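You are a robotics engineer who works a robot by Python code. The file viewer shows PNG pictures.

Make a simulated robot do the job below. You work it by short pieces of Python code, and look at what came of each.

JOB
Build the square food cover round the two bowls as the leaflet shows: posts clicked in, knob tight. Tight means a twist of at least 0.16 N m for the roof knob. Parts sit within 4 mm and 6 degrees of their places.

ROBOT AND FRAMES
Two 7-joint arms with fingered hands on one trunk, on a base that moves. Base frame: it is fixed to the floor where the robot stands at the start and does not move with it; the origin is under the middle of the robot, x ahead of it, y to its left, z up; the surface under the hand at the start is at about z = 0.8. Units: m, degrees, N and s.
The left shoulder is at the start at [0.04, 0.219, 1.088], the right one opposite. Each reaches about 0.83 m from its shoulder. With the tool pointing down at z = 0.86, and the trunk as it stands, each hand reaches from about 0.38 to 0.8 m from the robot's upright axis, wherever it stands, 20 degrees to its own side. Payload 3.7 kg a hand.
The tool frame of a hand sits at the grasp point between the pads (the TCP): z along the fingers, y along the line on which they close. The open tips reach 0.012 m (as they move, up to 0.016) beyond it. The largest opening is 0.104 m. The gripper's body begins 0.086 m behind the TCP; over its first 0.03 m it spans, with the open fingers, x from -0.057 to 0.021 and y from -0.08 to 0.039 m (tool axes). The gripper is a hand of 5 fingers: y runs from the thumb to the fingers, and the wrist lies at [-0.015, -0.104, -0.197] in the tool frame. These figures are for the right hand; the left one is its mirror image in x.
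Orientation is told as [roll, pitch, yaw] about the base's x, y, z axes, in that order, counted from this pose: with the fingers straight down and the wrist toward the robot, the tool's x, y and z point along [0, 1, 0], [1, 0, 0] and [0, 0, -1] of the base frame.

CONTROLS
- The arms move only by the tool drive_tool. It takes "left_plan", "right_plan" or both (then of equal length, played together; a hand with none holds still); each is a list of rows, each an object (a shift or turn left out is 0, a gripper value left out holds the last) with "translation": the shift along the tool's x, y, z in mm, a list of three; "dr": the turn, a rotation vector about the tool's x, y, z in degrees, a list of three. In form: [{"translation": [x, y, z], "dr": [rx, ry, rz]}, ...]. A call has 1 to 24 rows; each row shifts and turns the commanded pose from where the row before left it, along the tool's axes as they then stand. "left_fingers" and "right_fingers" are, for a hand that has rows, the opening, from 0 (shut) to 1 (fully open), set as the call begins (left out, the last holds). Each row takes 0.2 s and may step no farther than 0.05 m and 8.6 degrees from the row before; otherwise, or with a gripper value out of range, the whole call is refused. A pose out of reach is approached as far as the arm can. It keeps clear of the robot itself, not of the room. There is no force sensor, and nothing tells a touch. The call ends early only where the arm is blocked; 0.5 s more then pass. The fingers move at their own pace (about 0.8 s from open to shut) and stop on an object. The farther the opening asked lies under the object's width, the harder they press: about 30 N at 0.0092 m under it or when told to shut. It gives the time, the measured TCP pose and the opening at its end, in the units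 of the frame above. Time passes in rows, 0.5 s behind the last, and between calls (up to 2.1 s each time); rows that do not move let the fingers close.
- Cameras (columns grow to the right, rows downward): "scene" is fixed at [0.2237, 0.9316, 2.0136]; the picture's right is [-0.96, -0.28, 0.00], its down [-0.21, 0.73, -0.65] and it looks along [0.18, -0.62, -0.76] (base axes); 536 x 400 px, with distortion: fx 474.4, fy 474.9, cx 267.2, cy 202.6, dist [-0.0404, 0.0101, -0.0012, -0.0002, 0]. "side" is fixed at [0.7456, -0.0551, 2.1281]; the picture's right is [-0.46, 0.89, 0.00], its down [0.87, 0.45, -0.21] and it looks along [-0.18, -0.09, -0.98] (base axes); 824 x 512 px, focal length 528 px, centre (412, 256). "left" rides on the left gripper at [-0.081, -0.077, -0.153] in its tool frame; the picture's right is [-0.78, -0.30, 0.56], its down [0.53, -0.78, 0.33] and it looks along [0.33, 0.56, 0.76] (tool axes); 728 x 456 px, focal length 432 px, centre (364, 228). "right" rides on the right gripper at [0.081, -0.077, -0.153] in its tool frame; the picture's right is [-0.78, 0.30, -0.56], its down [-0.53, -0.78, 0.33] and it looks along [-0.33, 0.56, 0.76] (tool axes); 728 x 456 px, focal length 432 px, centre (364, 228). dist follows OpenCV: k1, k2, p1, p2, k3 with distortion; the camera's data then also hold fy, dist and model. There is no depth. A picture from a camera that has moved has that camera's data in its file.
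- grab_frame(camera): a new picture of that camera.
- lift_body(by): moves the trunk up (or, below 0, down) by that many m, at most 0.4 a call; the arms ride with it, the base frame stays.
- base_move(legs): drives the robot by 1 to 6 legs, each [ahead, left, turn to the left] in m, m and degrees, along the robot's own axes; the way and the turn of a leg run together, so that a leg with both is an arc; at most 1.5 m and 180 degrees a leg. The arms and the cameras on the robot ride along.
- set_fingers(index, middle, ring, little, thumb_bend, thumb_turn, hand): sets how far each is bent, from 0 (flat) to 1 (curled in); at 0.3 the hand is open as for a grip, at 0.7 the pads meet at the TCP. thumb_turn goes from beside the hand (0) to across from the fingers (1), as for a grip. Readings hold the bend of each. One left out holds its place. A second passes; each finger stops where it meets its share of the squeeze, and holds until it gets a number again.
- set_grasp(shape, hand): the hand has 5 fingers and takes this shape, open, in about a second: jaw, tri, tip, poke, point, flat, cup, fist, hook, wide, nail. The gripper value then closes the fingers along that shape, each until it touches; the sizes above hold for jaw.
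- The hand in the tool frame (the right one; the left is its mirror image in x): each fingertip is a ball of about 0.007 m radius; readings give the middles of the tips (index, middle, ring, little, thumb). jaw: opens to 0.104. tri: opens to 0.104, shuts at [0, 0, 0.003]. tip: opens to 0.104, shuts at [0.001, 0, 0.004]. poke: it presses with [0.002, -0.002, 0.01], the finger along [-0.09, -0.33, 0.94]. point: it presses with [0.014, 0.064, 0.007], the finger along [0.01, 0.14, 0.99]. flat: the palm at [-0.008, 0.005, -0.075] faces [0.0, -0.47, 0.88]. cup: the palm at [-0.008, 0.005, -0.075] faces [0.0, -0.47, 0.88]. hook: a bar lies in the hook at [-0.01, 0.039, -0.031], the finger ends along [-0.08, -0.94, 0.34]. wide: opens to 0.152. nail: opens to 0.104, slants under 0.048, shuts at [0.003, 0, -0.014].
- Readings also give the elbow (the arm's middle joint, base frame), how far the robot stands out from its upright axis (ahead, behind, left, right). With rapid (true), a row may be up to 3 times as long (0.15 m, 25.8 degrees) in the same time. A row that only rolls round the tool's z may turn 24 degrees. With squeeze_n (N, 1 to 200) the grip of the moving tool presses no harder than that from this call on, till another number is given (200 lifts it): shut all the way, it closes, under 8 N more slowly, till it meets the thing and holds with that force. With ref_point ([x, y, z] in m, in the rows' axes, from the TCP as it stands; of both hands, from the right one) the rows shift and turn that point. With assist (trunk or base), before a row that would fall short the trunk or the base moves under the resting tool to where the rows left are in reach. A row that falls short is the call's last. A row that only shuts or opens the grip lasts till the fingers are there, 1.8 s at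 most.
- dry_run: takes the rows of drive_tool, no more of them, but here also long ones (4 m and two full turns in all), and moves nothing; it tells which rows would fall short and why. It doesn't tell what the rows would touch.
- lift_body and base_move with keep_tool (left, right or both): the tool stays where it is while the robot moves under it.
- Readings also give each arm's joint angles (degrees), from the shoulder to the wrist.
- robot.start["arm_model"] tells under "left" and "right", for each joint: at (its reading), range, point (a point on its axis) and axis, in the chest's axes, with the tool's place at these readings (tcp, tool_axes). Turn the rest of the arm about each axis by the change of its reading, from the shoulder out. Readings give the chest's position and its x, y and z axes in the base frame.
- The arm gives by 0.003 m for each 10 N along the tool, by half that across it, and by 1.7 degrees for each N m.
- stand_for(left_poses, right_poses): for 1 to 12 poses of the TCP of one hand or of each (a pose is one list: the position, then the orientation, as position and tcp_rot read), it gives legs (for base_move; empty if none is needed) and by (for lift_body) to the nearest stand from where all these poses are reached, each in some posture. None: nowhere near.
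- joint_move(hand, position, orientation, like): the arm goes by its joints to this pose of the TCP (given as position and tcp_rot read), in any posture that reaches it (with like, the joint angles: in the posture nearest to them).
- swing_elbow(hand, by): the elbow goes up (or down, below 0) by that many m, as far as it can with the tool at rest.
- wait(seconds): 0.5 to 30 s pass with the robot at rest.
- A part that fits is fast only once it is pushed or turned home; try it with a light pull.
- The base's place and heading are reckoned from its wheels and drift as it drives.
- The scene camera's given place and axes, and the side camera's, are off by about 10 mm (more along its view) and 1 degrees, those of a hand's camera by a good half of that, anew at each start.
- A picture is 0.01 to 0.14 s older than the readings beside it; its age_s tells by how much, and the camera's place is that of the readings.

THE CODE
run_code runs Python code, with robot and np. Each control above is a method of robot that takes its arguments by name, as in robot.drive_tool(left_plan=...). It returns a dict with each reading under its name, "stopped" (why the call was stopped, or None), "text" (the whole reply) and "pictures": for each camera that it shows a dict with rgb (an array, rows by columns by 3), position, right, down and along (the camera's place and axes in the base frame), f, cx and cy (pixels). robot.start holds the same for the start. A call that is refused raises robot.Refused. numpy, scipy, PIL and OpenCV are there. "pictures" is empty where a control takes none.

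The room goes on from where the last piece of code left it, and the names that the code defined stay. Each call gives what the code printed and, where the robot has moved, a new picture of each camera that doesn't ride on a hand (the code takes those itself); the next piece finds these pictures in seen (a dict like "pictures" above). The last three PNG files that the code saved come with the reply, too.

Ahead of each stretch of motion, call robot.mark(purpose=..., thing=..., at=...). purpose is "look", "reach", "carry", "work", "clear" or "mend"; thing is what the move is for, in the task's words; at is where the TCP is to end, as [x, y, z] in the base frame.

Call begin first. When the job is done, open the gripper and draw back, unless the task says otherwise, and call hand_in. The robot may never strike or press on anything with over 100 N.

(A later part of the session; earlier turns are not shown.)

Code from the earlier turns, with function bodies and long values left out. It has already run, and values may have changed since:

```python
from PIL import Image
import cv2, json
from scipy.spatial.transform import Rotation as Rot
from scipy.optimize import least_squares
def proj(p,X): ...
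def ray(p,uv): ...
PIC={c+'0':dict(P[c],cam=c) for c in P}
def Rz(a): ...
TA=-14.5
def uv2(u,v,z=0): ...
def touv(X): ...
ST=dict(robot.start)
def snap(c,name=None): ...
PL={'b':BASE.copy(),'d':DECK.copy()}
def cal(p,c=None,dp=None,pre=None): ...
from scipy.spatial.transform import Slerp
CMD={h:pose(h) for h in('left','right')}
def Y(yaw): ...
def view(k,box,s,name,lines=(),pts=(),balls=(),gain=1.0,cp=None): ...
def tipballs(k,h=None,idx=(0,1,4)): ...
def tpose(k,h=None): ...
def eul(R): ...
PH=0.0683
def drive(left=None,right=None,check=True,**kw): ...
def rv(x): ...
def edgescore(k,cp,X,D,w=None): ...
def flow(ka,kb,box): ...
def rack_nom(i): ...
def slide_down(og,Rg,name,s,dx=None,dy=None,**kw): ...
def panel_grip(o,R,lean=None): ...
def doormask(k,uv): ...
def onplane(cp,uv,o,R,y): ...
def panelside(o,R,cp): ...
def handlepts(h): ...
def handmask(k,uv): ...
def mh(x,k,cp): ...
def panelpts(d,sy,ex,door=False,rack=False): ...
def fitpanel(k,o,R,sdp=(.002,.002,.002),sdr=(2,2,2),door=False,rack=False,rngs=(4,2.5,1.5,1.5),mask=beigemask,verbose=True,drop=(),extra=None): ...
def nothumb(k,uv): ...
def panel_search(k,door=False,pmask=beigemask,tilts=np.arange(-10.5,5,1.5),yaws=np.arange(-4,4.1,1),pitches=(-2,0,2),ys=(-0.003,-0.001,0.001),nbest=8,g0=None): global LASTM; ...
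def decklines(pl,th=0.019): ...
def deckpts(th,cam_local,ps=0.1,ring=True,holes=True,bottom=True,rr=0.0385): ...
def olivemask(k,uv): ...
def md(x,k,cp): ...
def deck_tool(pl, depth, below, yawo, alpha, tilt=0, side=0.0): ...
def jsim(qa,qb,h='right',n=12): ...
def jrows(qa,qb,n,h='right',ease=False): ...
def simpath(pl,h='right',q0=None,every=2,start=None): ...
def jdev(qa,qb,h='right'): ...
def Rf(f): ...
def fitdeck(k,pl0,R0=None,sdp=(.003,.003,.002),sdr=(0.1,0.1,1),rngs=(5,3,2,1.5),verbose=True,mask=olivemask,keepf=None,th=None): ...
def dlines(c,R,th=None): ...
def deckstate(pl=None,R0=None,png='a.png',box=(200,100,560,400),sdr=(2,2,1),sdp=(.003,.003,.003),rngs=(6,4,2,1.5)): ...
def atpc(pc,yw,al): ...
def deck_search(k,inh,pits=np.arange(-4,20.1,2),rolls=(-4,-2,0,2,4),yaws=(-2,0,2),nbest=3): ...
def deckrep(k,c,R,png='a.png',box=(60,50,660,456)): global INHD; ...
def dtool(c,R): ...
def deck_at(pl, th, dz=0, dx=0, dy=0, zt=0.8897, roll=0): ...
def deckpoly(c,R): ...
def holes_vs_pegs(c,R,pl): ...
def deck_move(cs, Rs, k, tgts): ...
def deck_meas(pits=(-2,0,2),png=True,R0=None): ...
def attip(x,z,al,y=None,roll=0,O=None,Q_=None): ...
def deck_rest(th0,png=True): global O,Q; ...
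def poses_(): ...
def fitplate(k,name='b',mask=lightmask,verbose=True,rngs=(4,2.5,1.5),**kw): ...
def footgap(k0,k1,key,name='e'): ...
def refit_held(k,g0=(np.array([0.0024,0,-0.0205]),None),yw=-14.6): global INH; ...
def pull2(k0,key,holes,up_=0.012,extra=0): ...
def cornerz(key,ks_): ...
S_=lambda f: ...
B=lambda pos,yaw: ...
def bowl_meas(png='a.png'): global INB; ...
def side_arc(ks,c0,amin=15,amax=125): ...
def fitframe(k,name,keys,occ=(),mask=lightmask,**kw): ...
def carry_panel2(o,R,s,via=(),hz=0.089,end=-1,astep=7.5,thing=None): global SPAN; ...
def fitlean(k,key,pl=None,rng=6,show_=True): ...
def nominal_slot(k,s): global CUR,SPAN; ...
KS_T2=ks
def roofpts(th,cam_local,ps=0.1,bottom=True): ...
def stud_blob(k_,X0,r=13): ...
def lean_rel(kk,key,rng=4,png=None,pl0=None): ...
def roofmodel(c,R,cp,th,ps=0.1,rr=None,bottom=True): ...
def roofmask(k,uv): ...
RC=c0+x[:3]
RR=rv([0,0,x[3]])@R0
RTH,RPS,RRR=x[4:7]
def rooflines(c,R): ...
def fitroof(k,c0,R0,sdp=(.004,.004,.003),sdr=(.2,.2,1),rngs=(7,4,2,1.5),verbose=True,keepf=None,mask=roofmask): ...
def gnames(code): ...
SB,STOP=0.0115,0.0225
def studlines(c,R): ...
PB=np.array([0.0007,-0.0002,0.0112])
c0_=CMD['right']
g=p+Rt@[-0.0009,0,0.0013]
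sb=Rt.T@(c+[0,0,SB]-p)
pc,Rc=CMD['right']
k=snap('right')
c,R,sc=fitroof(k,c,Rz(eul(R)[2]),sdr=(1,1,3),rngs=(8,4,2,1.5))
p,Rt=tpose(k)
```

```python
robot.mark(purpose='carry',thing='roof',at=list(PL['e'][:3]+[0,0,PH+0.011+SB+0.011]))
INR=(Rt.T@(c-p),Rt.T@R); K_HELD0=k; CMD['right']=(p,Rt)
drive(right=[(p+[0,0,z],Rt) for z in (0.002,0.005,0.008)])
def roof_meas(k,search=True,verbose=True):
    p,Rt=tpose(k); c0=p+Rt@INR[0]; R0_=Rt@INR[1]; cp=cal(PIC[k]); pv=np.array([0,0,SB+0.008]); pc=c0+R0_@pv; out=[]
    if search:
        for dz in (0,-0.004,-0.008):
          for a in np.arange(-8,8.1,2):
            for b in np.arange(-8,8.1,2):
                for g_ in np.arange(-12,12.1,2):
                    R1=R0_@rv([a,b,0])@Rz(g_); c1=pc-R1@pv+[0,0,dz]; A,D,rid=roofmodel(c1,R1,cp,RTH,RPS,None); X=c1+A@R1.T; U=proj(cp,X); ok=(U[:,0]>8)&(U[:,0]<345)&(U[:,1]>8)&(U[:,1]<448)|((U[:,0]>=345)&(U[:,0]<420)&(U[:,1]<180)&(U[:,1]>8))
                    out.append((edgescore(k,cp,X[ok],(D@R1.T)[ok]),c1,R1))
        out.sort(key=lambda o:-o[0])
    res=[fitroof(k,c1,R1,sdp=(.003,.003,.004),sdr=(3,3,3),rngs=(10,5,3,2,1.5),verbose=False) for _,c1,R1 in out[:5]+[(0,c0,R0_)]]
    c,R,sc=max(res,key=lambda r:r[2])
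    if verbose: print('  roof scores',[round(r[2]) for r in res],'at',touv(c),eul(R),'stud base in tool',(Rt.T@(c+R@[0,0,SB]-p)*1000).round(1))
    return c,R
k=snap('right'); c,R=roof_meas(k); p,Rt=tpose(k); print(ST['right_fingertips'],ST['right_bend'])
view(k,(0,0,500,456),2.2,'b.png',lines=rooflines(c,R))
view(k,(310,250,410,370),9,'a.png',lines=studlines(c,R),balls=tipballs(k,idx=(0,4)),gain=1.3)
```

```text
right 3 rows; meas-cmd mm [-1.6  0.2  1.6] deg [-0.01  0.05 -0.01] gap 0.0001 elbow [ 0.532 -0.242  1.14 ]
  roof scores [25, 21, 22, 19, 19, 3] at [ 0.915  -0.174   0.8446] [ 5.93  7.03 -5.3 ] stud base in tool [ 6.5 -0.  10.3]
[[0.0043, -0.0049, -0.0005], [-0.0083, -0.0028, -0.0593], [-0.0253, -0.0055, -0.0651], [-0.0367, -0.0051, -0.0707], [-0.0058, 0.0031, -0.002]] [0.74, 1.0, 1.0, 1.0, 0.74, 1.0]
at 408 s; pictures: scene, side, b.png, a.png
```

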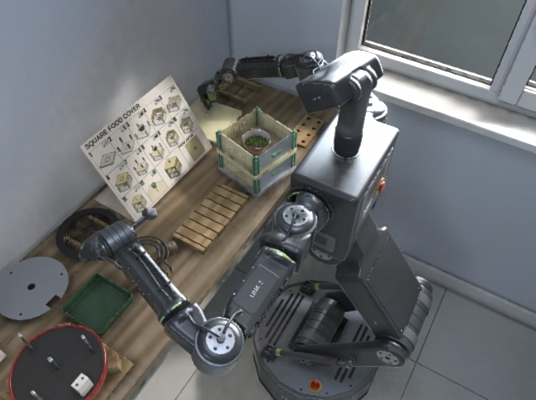

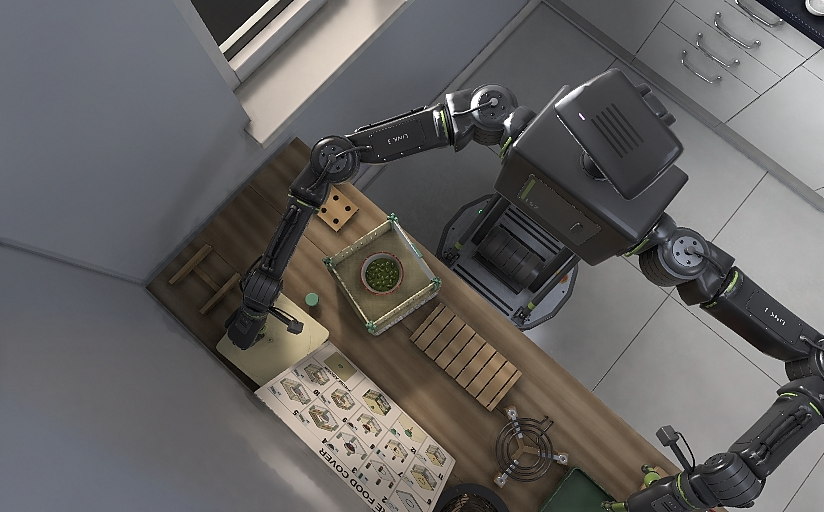

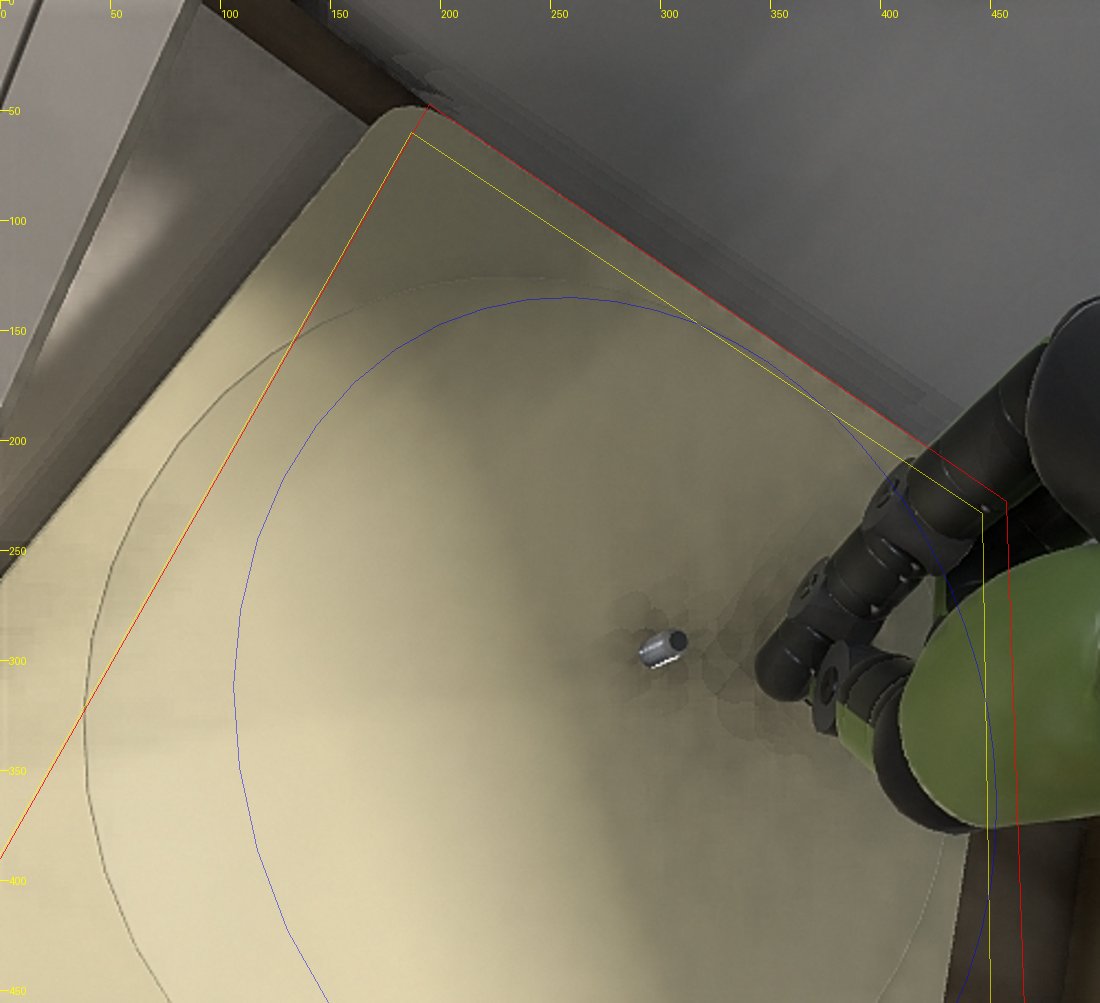

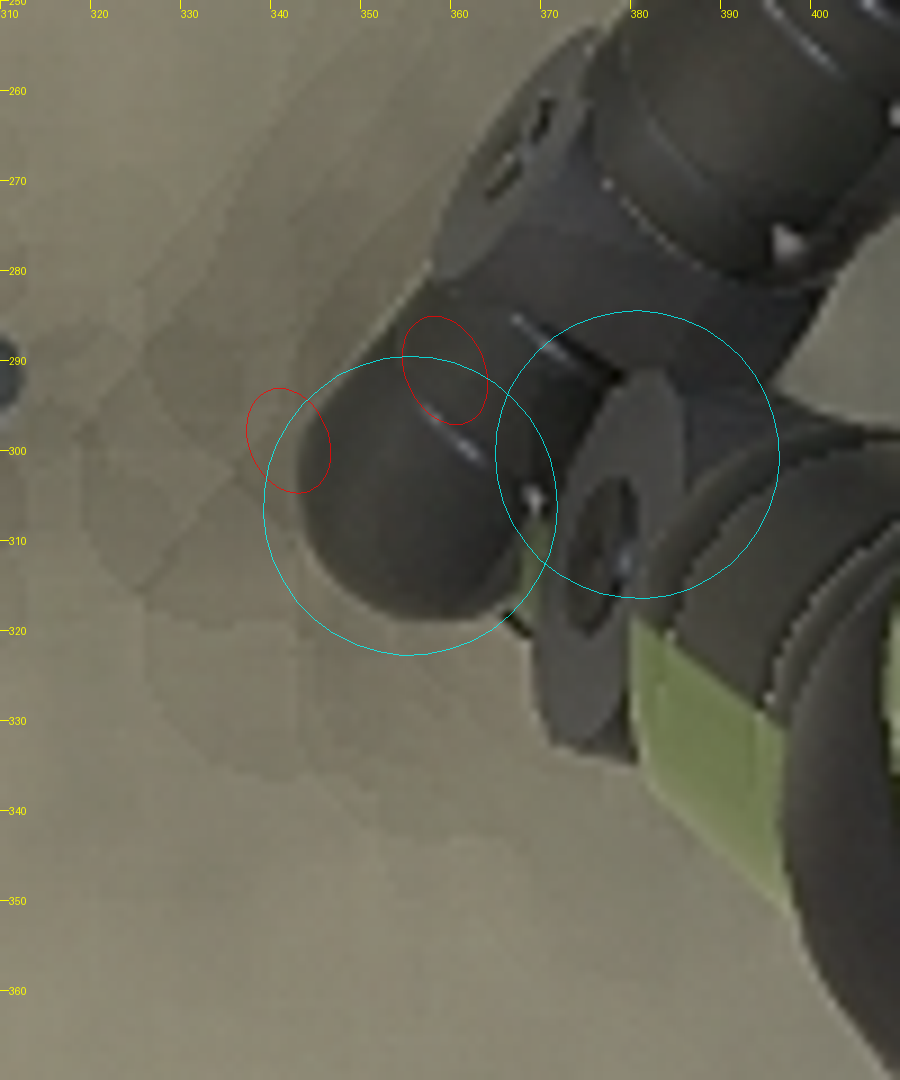

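```python
ks=snap('side'); ksc=snap('scene'); best=None
for dv in (0.015,0.02,0.025,0.03):
    for du in (-0.005,0,0.005):
        for yw in (-4,-2,0,2,4):
            r=fitroof(k,RC+Rz(TA)@[du,dv,0],Rz(yw)@RR,sdp=(.004,.004,.002),sdr=(.3,.3,2),rngs=(10,5,2,1.5),verbose=False)
            if best is None or r[2]>best[2]: best=r
c,R,sc=best; print(touv(c),eul(R),sc)
c,R,sc=fitroof(k,c,R,sdp=(.004,.004,.003),sdr=(3,3,2),rngs=(4,2,1.5)); print(touv(c),eul(R),sc)
view(k,(0,0,500,456),2.2,'b.png',lines=rooflines(c,R)+studlines(c,R))
o_=Image.new('RGB',(1400,700)); box=(190,265,365,440)
o_.paste(view(KS_T2,box,4,None,gain=1.3),(0,0)); o_.paste(view(ks,box,4,None,gain=1.3,lines=rooflines(c,R)[:1]),(700,0)); o_.save('a.png')
for nm,b_ in (('leaflet r',(290,365,340,410)),('leaflet l',(360,420,430,480)),('knob',(300,288,325,312))): print(nm,flow(KS_T2,ks,b_))
```

```text
[ 0.9095 -0.1575  0.8358] [  0.01  -0.1  -11.38] 53.84166670260324
  fit: n 180 used 62 inl 56 medres px 0.14
  roof d [-0. -0. -0.] [-0.   -0.01  0.  ] sd [0.11 0.06 0.17] [0.12 0.09 0.05] score 54
[ 0.9095 -0.1575  0.8358] [  0.01  -0.11 -11.38] 53.739782989166784
leaflet r (array([1.11, 0.25]), 0.806)
leaflet l (array([0.82, 0.86]), 0.989)
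knob (array([ 0.44, -0.54]), 0.897)
at 408 s; pictures: b.png, a.png
```

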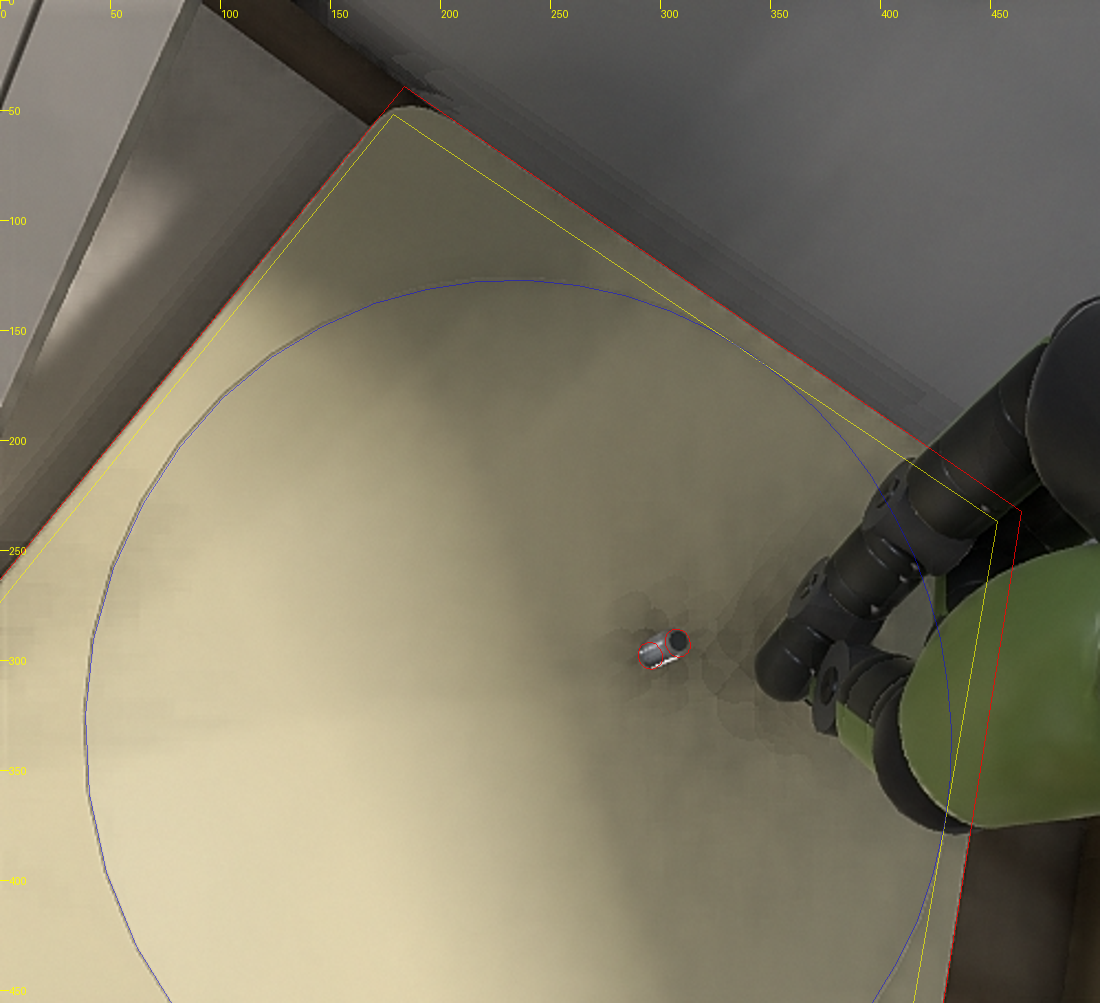

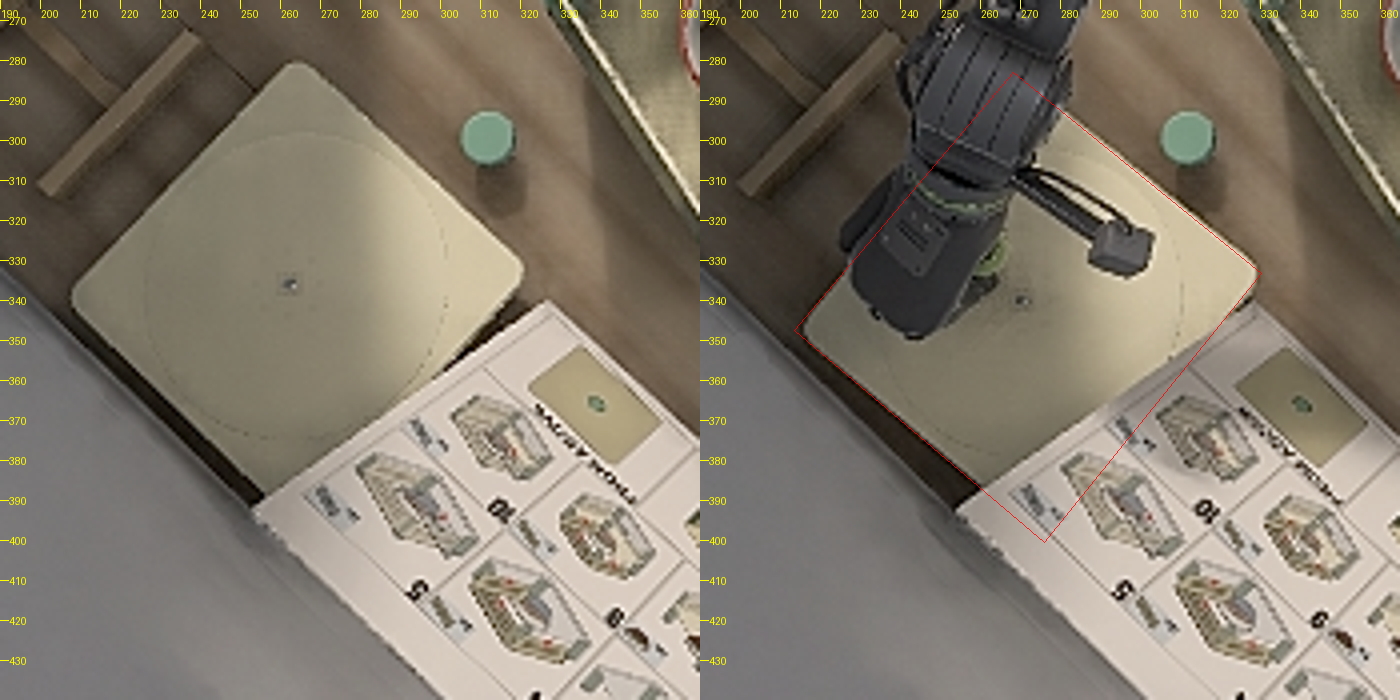

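```python
p,Rt=tpose(k); CMD['right']=(p,Rt); Rg=Y(eul(R)[2]); PB=np.array([0.0009,-0.0003,0.0123]); g=c+[0,0,SB]-Rg@PB
robot.mark(purpose='mend',thing='roof',at=list(g))
Rm=Slerp([0,1],Rot.from_matrix([Rt,Rg]))([0.3,0.8]).as_matrix()
drive(right=[(p+[0,0,0.004],Rt),(0.7*p+0.3*g+[0,0,0.010],Rm[0]),(0.15*p+0.85*g+[0,0,0.014],Rm[1]),(g+[0,0,0.012],Rg),(g+[0,0,0.007],Rg)],rf=0.125)
k=snap('right'); c,R,sc=fitroof(k,c,Rz(eul(R)[2]),rngs=(6,3,2,1.5)); p,Rt=tpose(k); print('stud base in tool',(Rt.T@(c+[0,0,SB]-p)*1000).round(1)); print(ST['right_fingertips'],ST['right_bend'])
view(k,(310,250,410,370),9,'a.png',lines=studlines(c,R),balls=tipballs(k,idx=(0,4)),gain=1.3)
```

```text
right 5 rows; meas-cmd mm [0.4 1.6 1.9] deg [-0.02 -0.1  -0.22] gap 0.0124 elbow [ 0.528 -0.243  1.142]
  fit: n 180 used 62 inl 58 medres px 0.11
  roof d [-0.7 -0.2  0.4] [ 0.07 -0.12 -0.06] sd [0.13 0.03 0.17] [0.12 0.07 0.04] score 55
stud base in tool [ 0.5 -0.7 19.6]
[[0.0011, 0.0126, 0.0041], [-0.009, -0.0038, -0.0468], [-0.025, -0.0069, -0.055], [-0.037, -0.0086, -0.0625], [0.0001, -0.0138, 0.0031]] [0.64, 0.93, 0.95, 0.96, 0.65, 1.0]
at 409 s; pictures: scene, side, a.png
```

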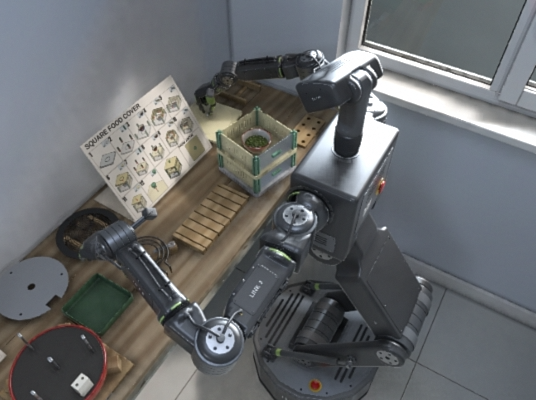

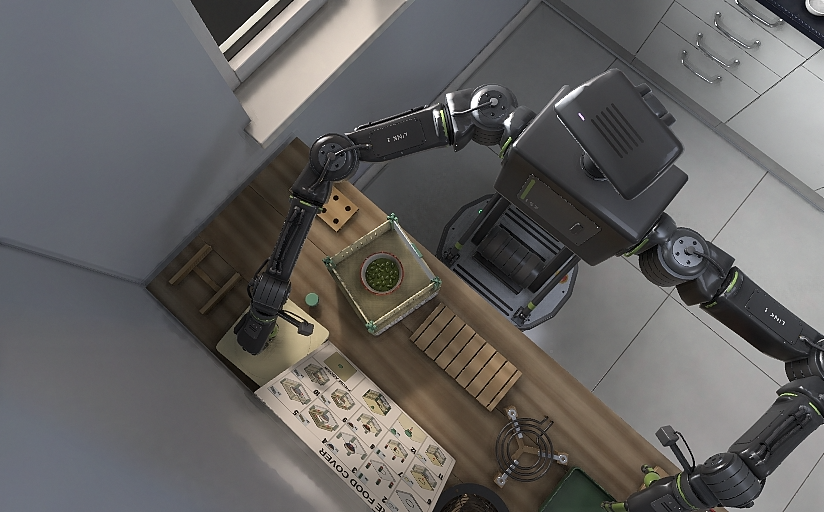

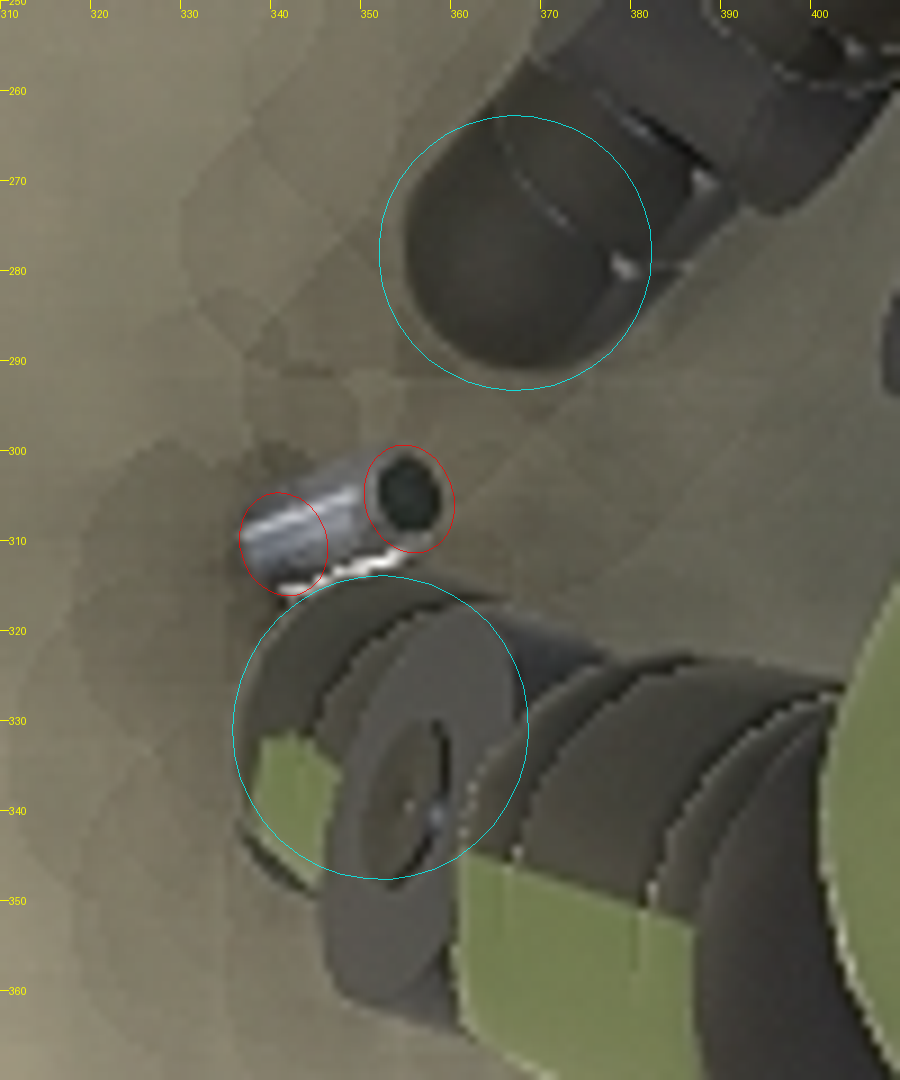

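```python
CMD['right']=(p,Rt); PB=np.array([0.0004,-0.0005,0.0117]); g=c+[0,0,SB]-Rt@PB
drive(right=[(g+[0,0,z],Rt) for z in (0.003,0.0)])
k=snap('right'); c,R,sc=fitroof(k,c,Rz(eul(R)[2]),rngs=(4,2,1.5),verbose=False); p,Rt=tpose(k); sb=Rt.T@(c+[0,0,SB]-p); print('stud base in tool',(sb*1000).round(1))
if abs(sb[0]-0.0004)<0.0006 and abs(sb[1]+0.0005)<0.0012 and sb[2]<0.0124:
    drive(right=[CMD['right']],rf=0.0,squeeze_n=7)
    k=snap('right'); c,R,sc=fitroof(k,c,Rz(eul(R)[2]),sdr=(1,1,3),rngs=(8,4,2,1.5)); p,Rt=tpose(k); print('stud base in tool',(Rt.T@(c+R@[0,0,SB]-p)*1000).round(1),eul(R)); print(ST['right_fingertips'],ST['right_bend'])
view(k,(310,250,410,370),9,'a.png',lines=studlines(c,R),balls=tipballs(k,idx=(0,4)),gain=1.3)
```

```text
right 2 rows; meas-cmd mm [ 0.4  0.2 -0.4] deg [-0.09  0.11  0.16] gap 0.0125 elbow [ 0.528 -0.241  1.139]
stud base in tool [ 0.3  0.  11.6]
right 1 rows; meas-cmd mm [ 0.6  0.6 -0.4] deg [-0.11  0.02  0.15] gap 0.0 elbow [ 0.528 -0.241  1.139]
  fit: n 180 used 62 inl 59 medres px 0.1
  roof d [-1.   0.3 -0. ] [ 0.04 -0.11  0.05] sd [0.14 0.03 0.19] [0.13 0.08 0.04] score 56
stud base in tool [-0.1 -1.1 11.6] [  0.06  -0.1  -11.24]
[[0.0011, 0.0057, 0.0036], [-0.0096, -0.0034, -0.0507], [-0.0248, -0.0063, -0.0592], [-0.0361, -0.0071, -0.0661], [-0.0003, -0.0089, 0.0034]] [0.68, 0.96, 0.98, 0.99, 0.69, 1.0]
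at 412 s; pictures: scene, side, a.png
```

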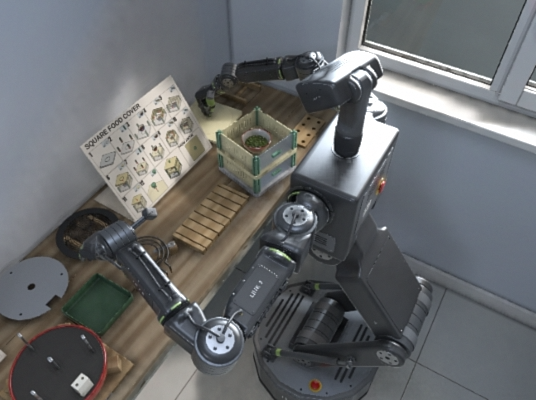

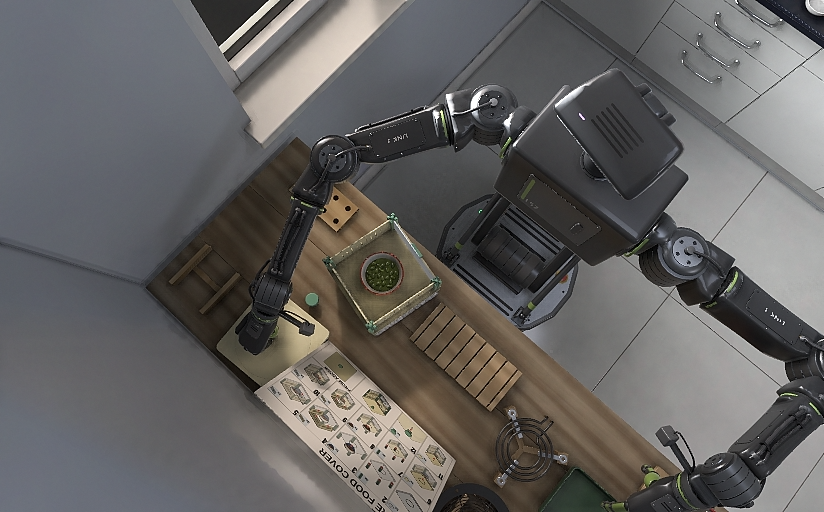

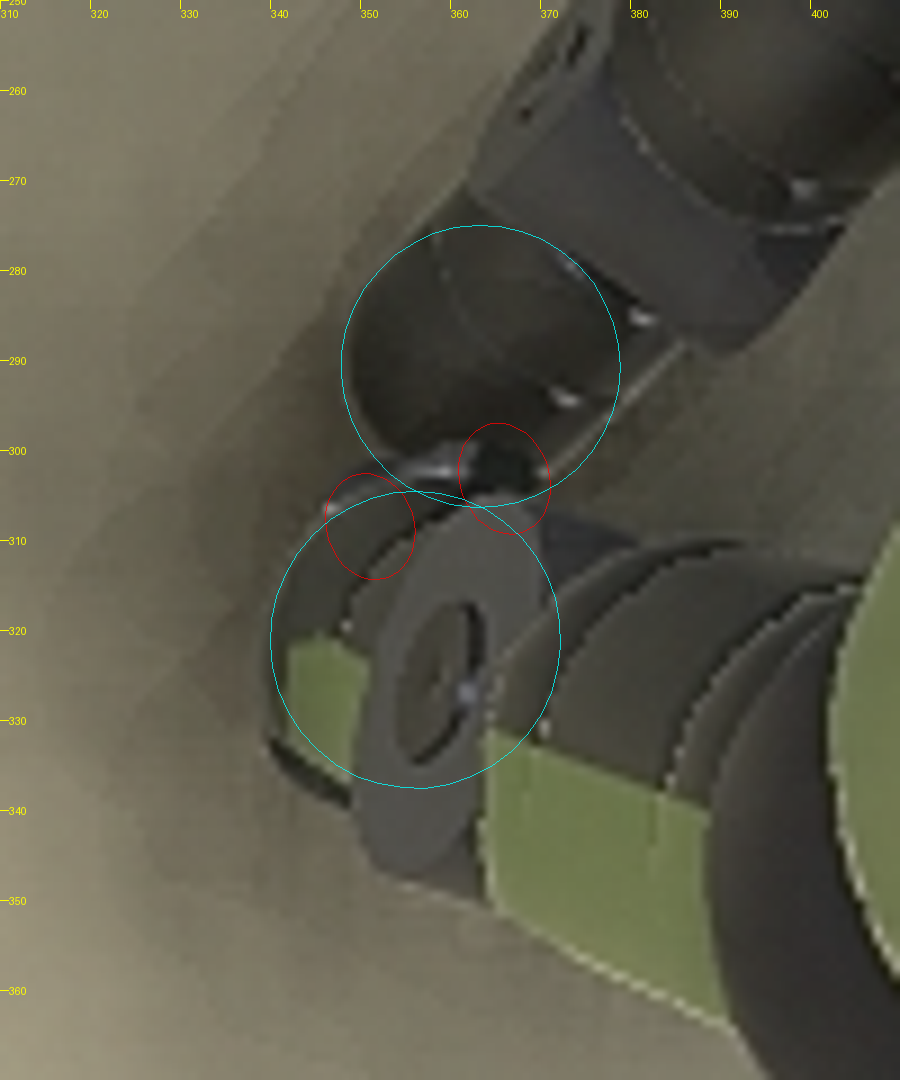

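```python
robot.mark(purpose='carry',thing='roof',at=list(PL['e'][:3]+[0,0,PH+0.011+SB+0.011]))
INR=(Rt.T@(c-p),Rt.T@R); K_HELD0=k; CMD['right']=(p,Rt); cb,Rb=c,R
drive(right=[(p+[0,0,z]+Rz(TA)@[0,-y,0],Rt) for y,z in ((0.0005,0.0015),(0.002,0.0035),(0.004,0.005))])
k=snap('right'); c,R=roof_meas(k); p,Rt=tpose(k); print(ST['right_fingertips'],ST['right_bend']); print('roof moved',(Rz(-TA)@(c-cb)*1000).round(1))
view(k,(0,0,500,456),2.2,'b.png',lines=rooflines(c,R))
view(k,(310,250,410,370),9,'a.png',lines=studlines(c,R),balls=tipballs(k,idx=(0,4)),gain=1.3)
```

```text
right 3 rows; meas-cmd mm [-1.  -2.  -3.4] deg [ 0.14  0.05 -0.16] gap 0.0 elbow [ 0.527 -0.242  1.142]
  roof scores [37, 59, 37, 59, 53, 59] at [ 0.909  -0.1624  0.8379] [ -0.06   0.26 -11.98] stud base in tool [-0.1 -1.8 13.5]
[[0.0015, 0.0062, 0.0044], [-0.009, -0.0035, -0.0539], [-0.026, -0.0062, -0.0614], [-0.0358, -0.0064, -0.0675], [0.0002, -0.0102, 0.0031]] [0.66, 0.98, 0.99, 1.0, 0.69, 1.0]
roof moved [-0.4 -5.6  0.9]
at 413 s; pictures: scene, side, b.png, a.png
```

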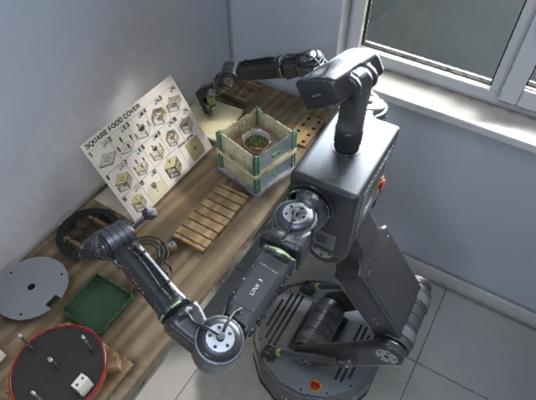

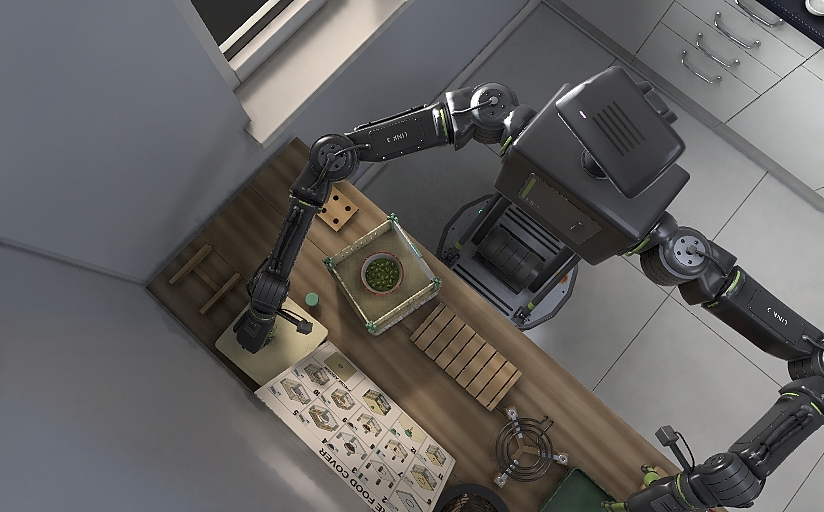

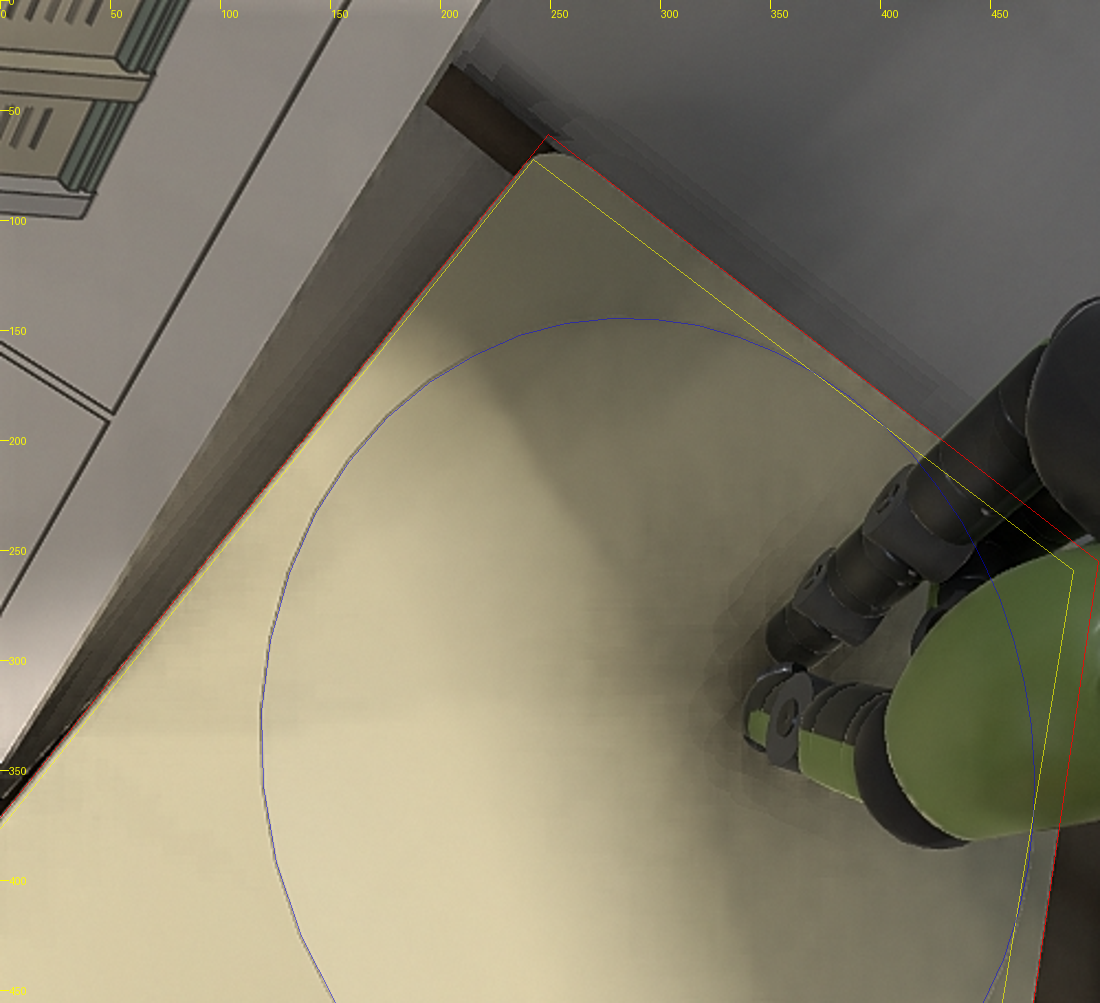

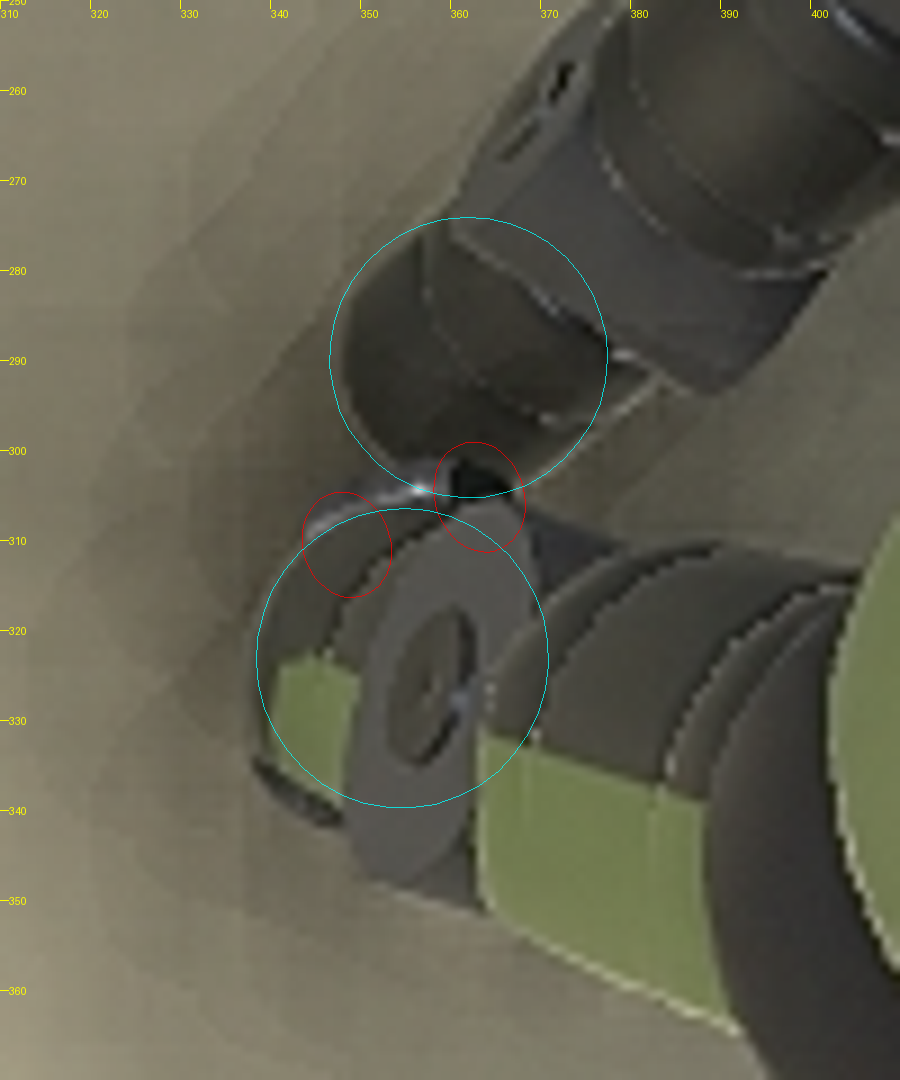

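```python
def campose_delta(ka,kb,plane,maskf,sdr=0.15):
    A=cv2.cvtColor(PIC[ka]['rgb'],cv2.COLOR_RGB2GRAY); B=cv2.cvtColor(PIC[kb]['rgb'],cv2.COLOR_RGB2GRAY); ca,cb_=cal(PIC[ka]),cal(PIC[kb])
    P0=cv2.goodFeaturesToTrack(A,200,0.02,5,mask=maskf(A.shape)).reshape(-1,2); o_,n_=plane
    X=np.array([ca['position']+ray(ca,u+0.5)*((o_-ca['position'])@n_)/(ray(ca,u+0.5)@n_) for u in P0])
    P1,st,er=cv2.calcOpticalFlowPyrLK(A,B,P0.astype(np.float32),(proj(cb_,X)-0.5).astype(np.float32),winSize=(13,13),maxLevel=2,flags=cv2.OPTFLOW_USE_INITIAL_FLOW); ok=st.ravel()>0
    X,P1=X[ok],P1[ok]+0.5; pt=tpose(kb)[0]
    def res(x):
        X2=(X-pt-x[:3])@rv(x[3:])+pt; return np.r_[((proj(cb_,X2)-P1)/0.3).ravel(),x[3:]/sdr]
    s=least_squares(res,np.zeros(6),loss='soft_l1',x_scale=[.001]*3+[.1]*3); return s.x,len(X),np.median(np.abs(s.fun))*0.3
nl=Rz(TA)@np.array([-0.256,0,0.15]); nl/=np.linalg.norm(nl); LEAFPL=(uv2(0.83,0,0.804),nl)
def lm(sh):
    M=np.zeros(sh,np.uint8); cv2.fillPoly(M,[np.array([[3,3],[175,3],[3,280]])],255); return M
x,n,e=campose_delta(K_HELD0,k,LEAFPL,lm); print(n,e,(Rz(-TA)@x[:3]*1000).round(1),x[3:].round(2))
print('hand moved (readings)',(Rz(-TA)@(tpose(k)[0]-tpose(K_HELD0)[0])*1000).round(1),'corrected',(Rz(-TA)@(tpose(k)[0]+x[:3]-tpose(K_HELD0)[0])*1000).round(1),'roof moved corrected',(Rz(-TA)@(c+x[:3]-cb)*1000).round(1))
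o_=Image.new('RGB',(1400,800)); box=(330,130,540,370); o_.paste(view(K_HELD0,box,3.3,None,gain=1.5),(0,0)); o_.paste(view(k,box,3.3,None,gain=1.5),(700,0)); o_.save('a.png')
ksc=snap('scene'); view(ksc,(170,70,270,170),9,'b.png',gain=1.3)
```

```text
42 8.149321973339354 [  2.1  29.1 -49. ] [17.07  0.07  0.06]
hand moved (readings) [ 0.3 -5.5  2.8] corrected [  2.4  23.6 -46.2] roof moved corrected [  1.7  23.5 -48.1]
at 413 s; pictures: a.png, b.png
```

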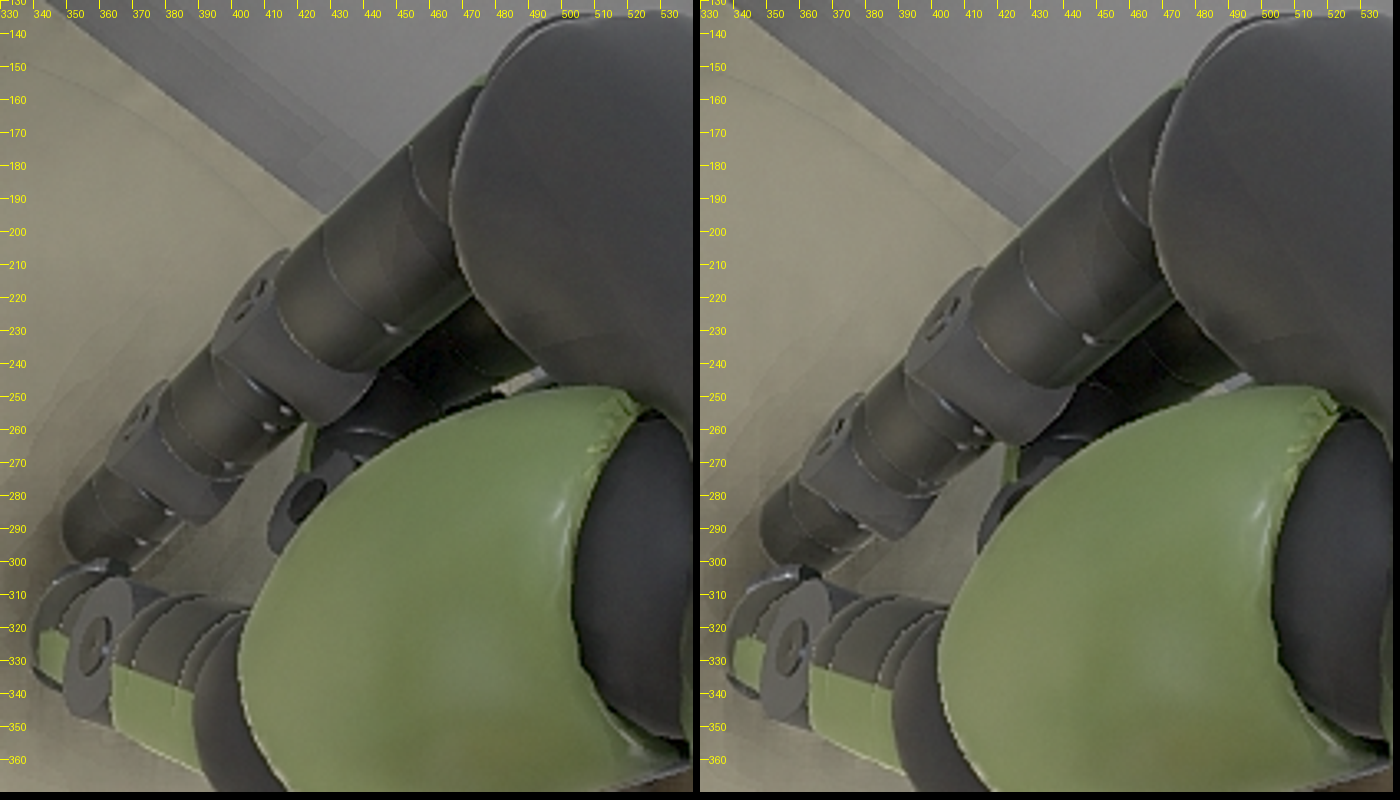

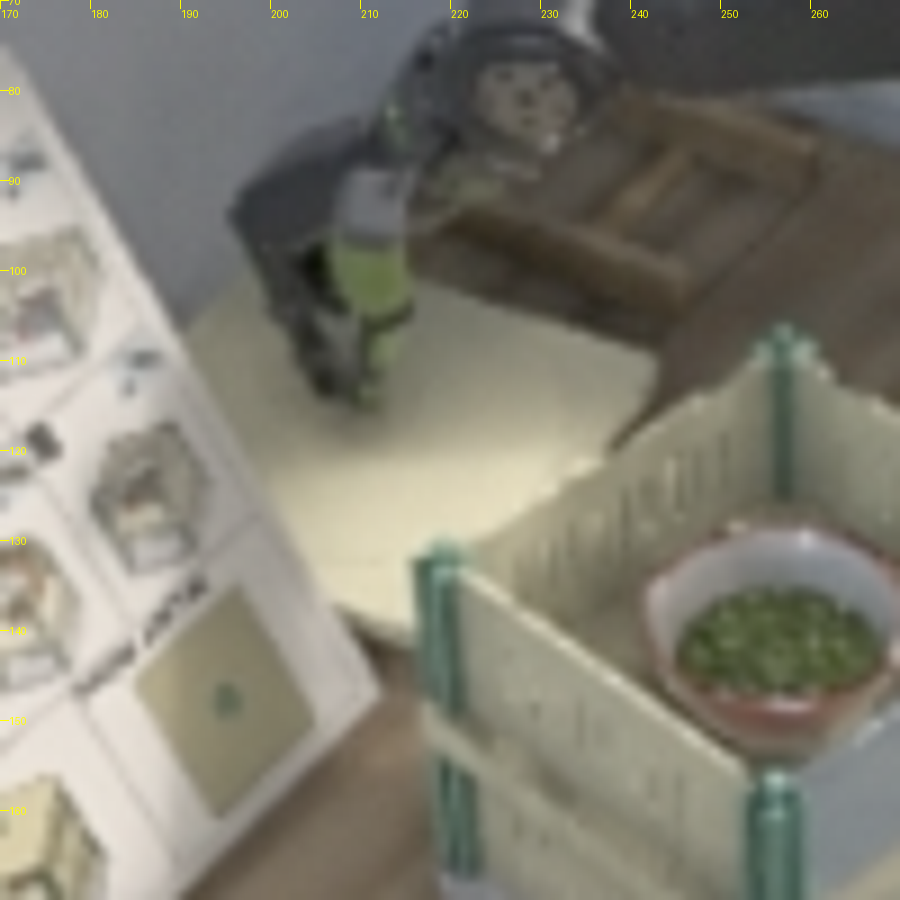

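```python
INR=(Rt.T@(c-p),Rt.T@R); K_HELD1=k; pc,Rc=CMD['right']
drive(right=[(pc+[0,0,z]+Rz(TA)@[-y*0.3,-y,0],Rc) for y,z in ((0.002,0.002),(0.005,0.005),(0.007,0.007))])
k=snap('right'); c,R=roof_meas(k); p,Rt=tpose(k); print(ST['right_fingertips'],ST['right_bend']); print('roof moved',(Rz(-TA)@(c-cb)*1000).round(1))
view(k,(0,0,500,456),2.2,'b.png',lines=rooflines(c,R))
view(k,(310,250,410,370),9,'a.png',lines=studlines(c,R),balls=tipballs(k,idx=(0,4)),gain=1.3)
```

```text
right 3 rows; meas-cmd mm [-1.3 -0.5 -1. ] deg [ 0.04  0.07 -0.07] gap 0.0 elbow [ 0.524 -0.251  1.148]
  roof scores [60, 60, 53, 60, 60, 39] at [ 0.9038 -0.1698  0.8457] [ -1.21   4.87 -14.18] stud base in tool [-0.1 -2.7 13.2]
[[0.0019, 0.0048, 0.0037], [-0.0091, -0.0027, -0.0555], [-0.0252, -0.0056, -0.0633], [-0.036, -0.0075, -0.0678], [0.0002, -0.0102, 0.0031]] [0.66, 0.98, 1.0, 1.0, 0.68, 1.0]
roof moved [ -5.7 -13.    8.7]
at 414 s; pictures: scene, side, b.png, a.png
```

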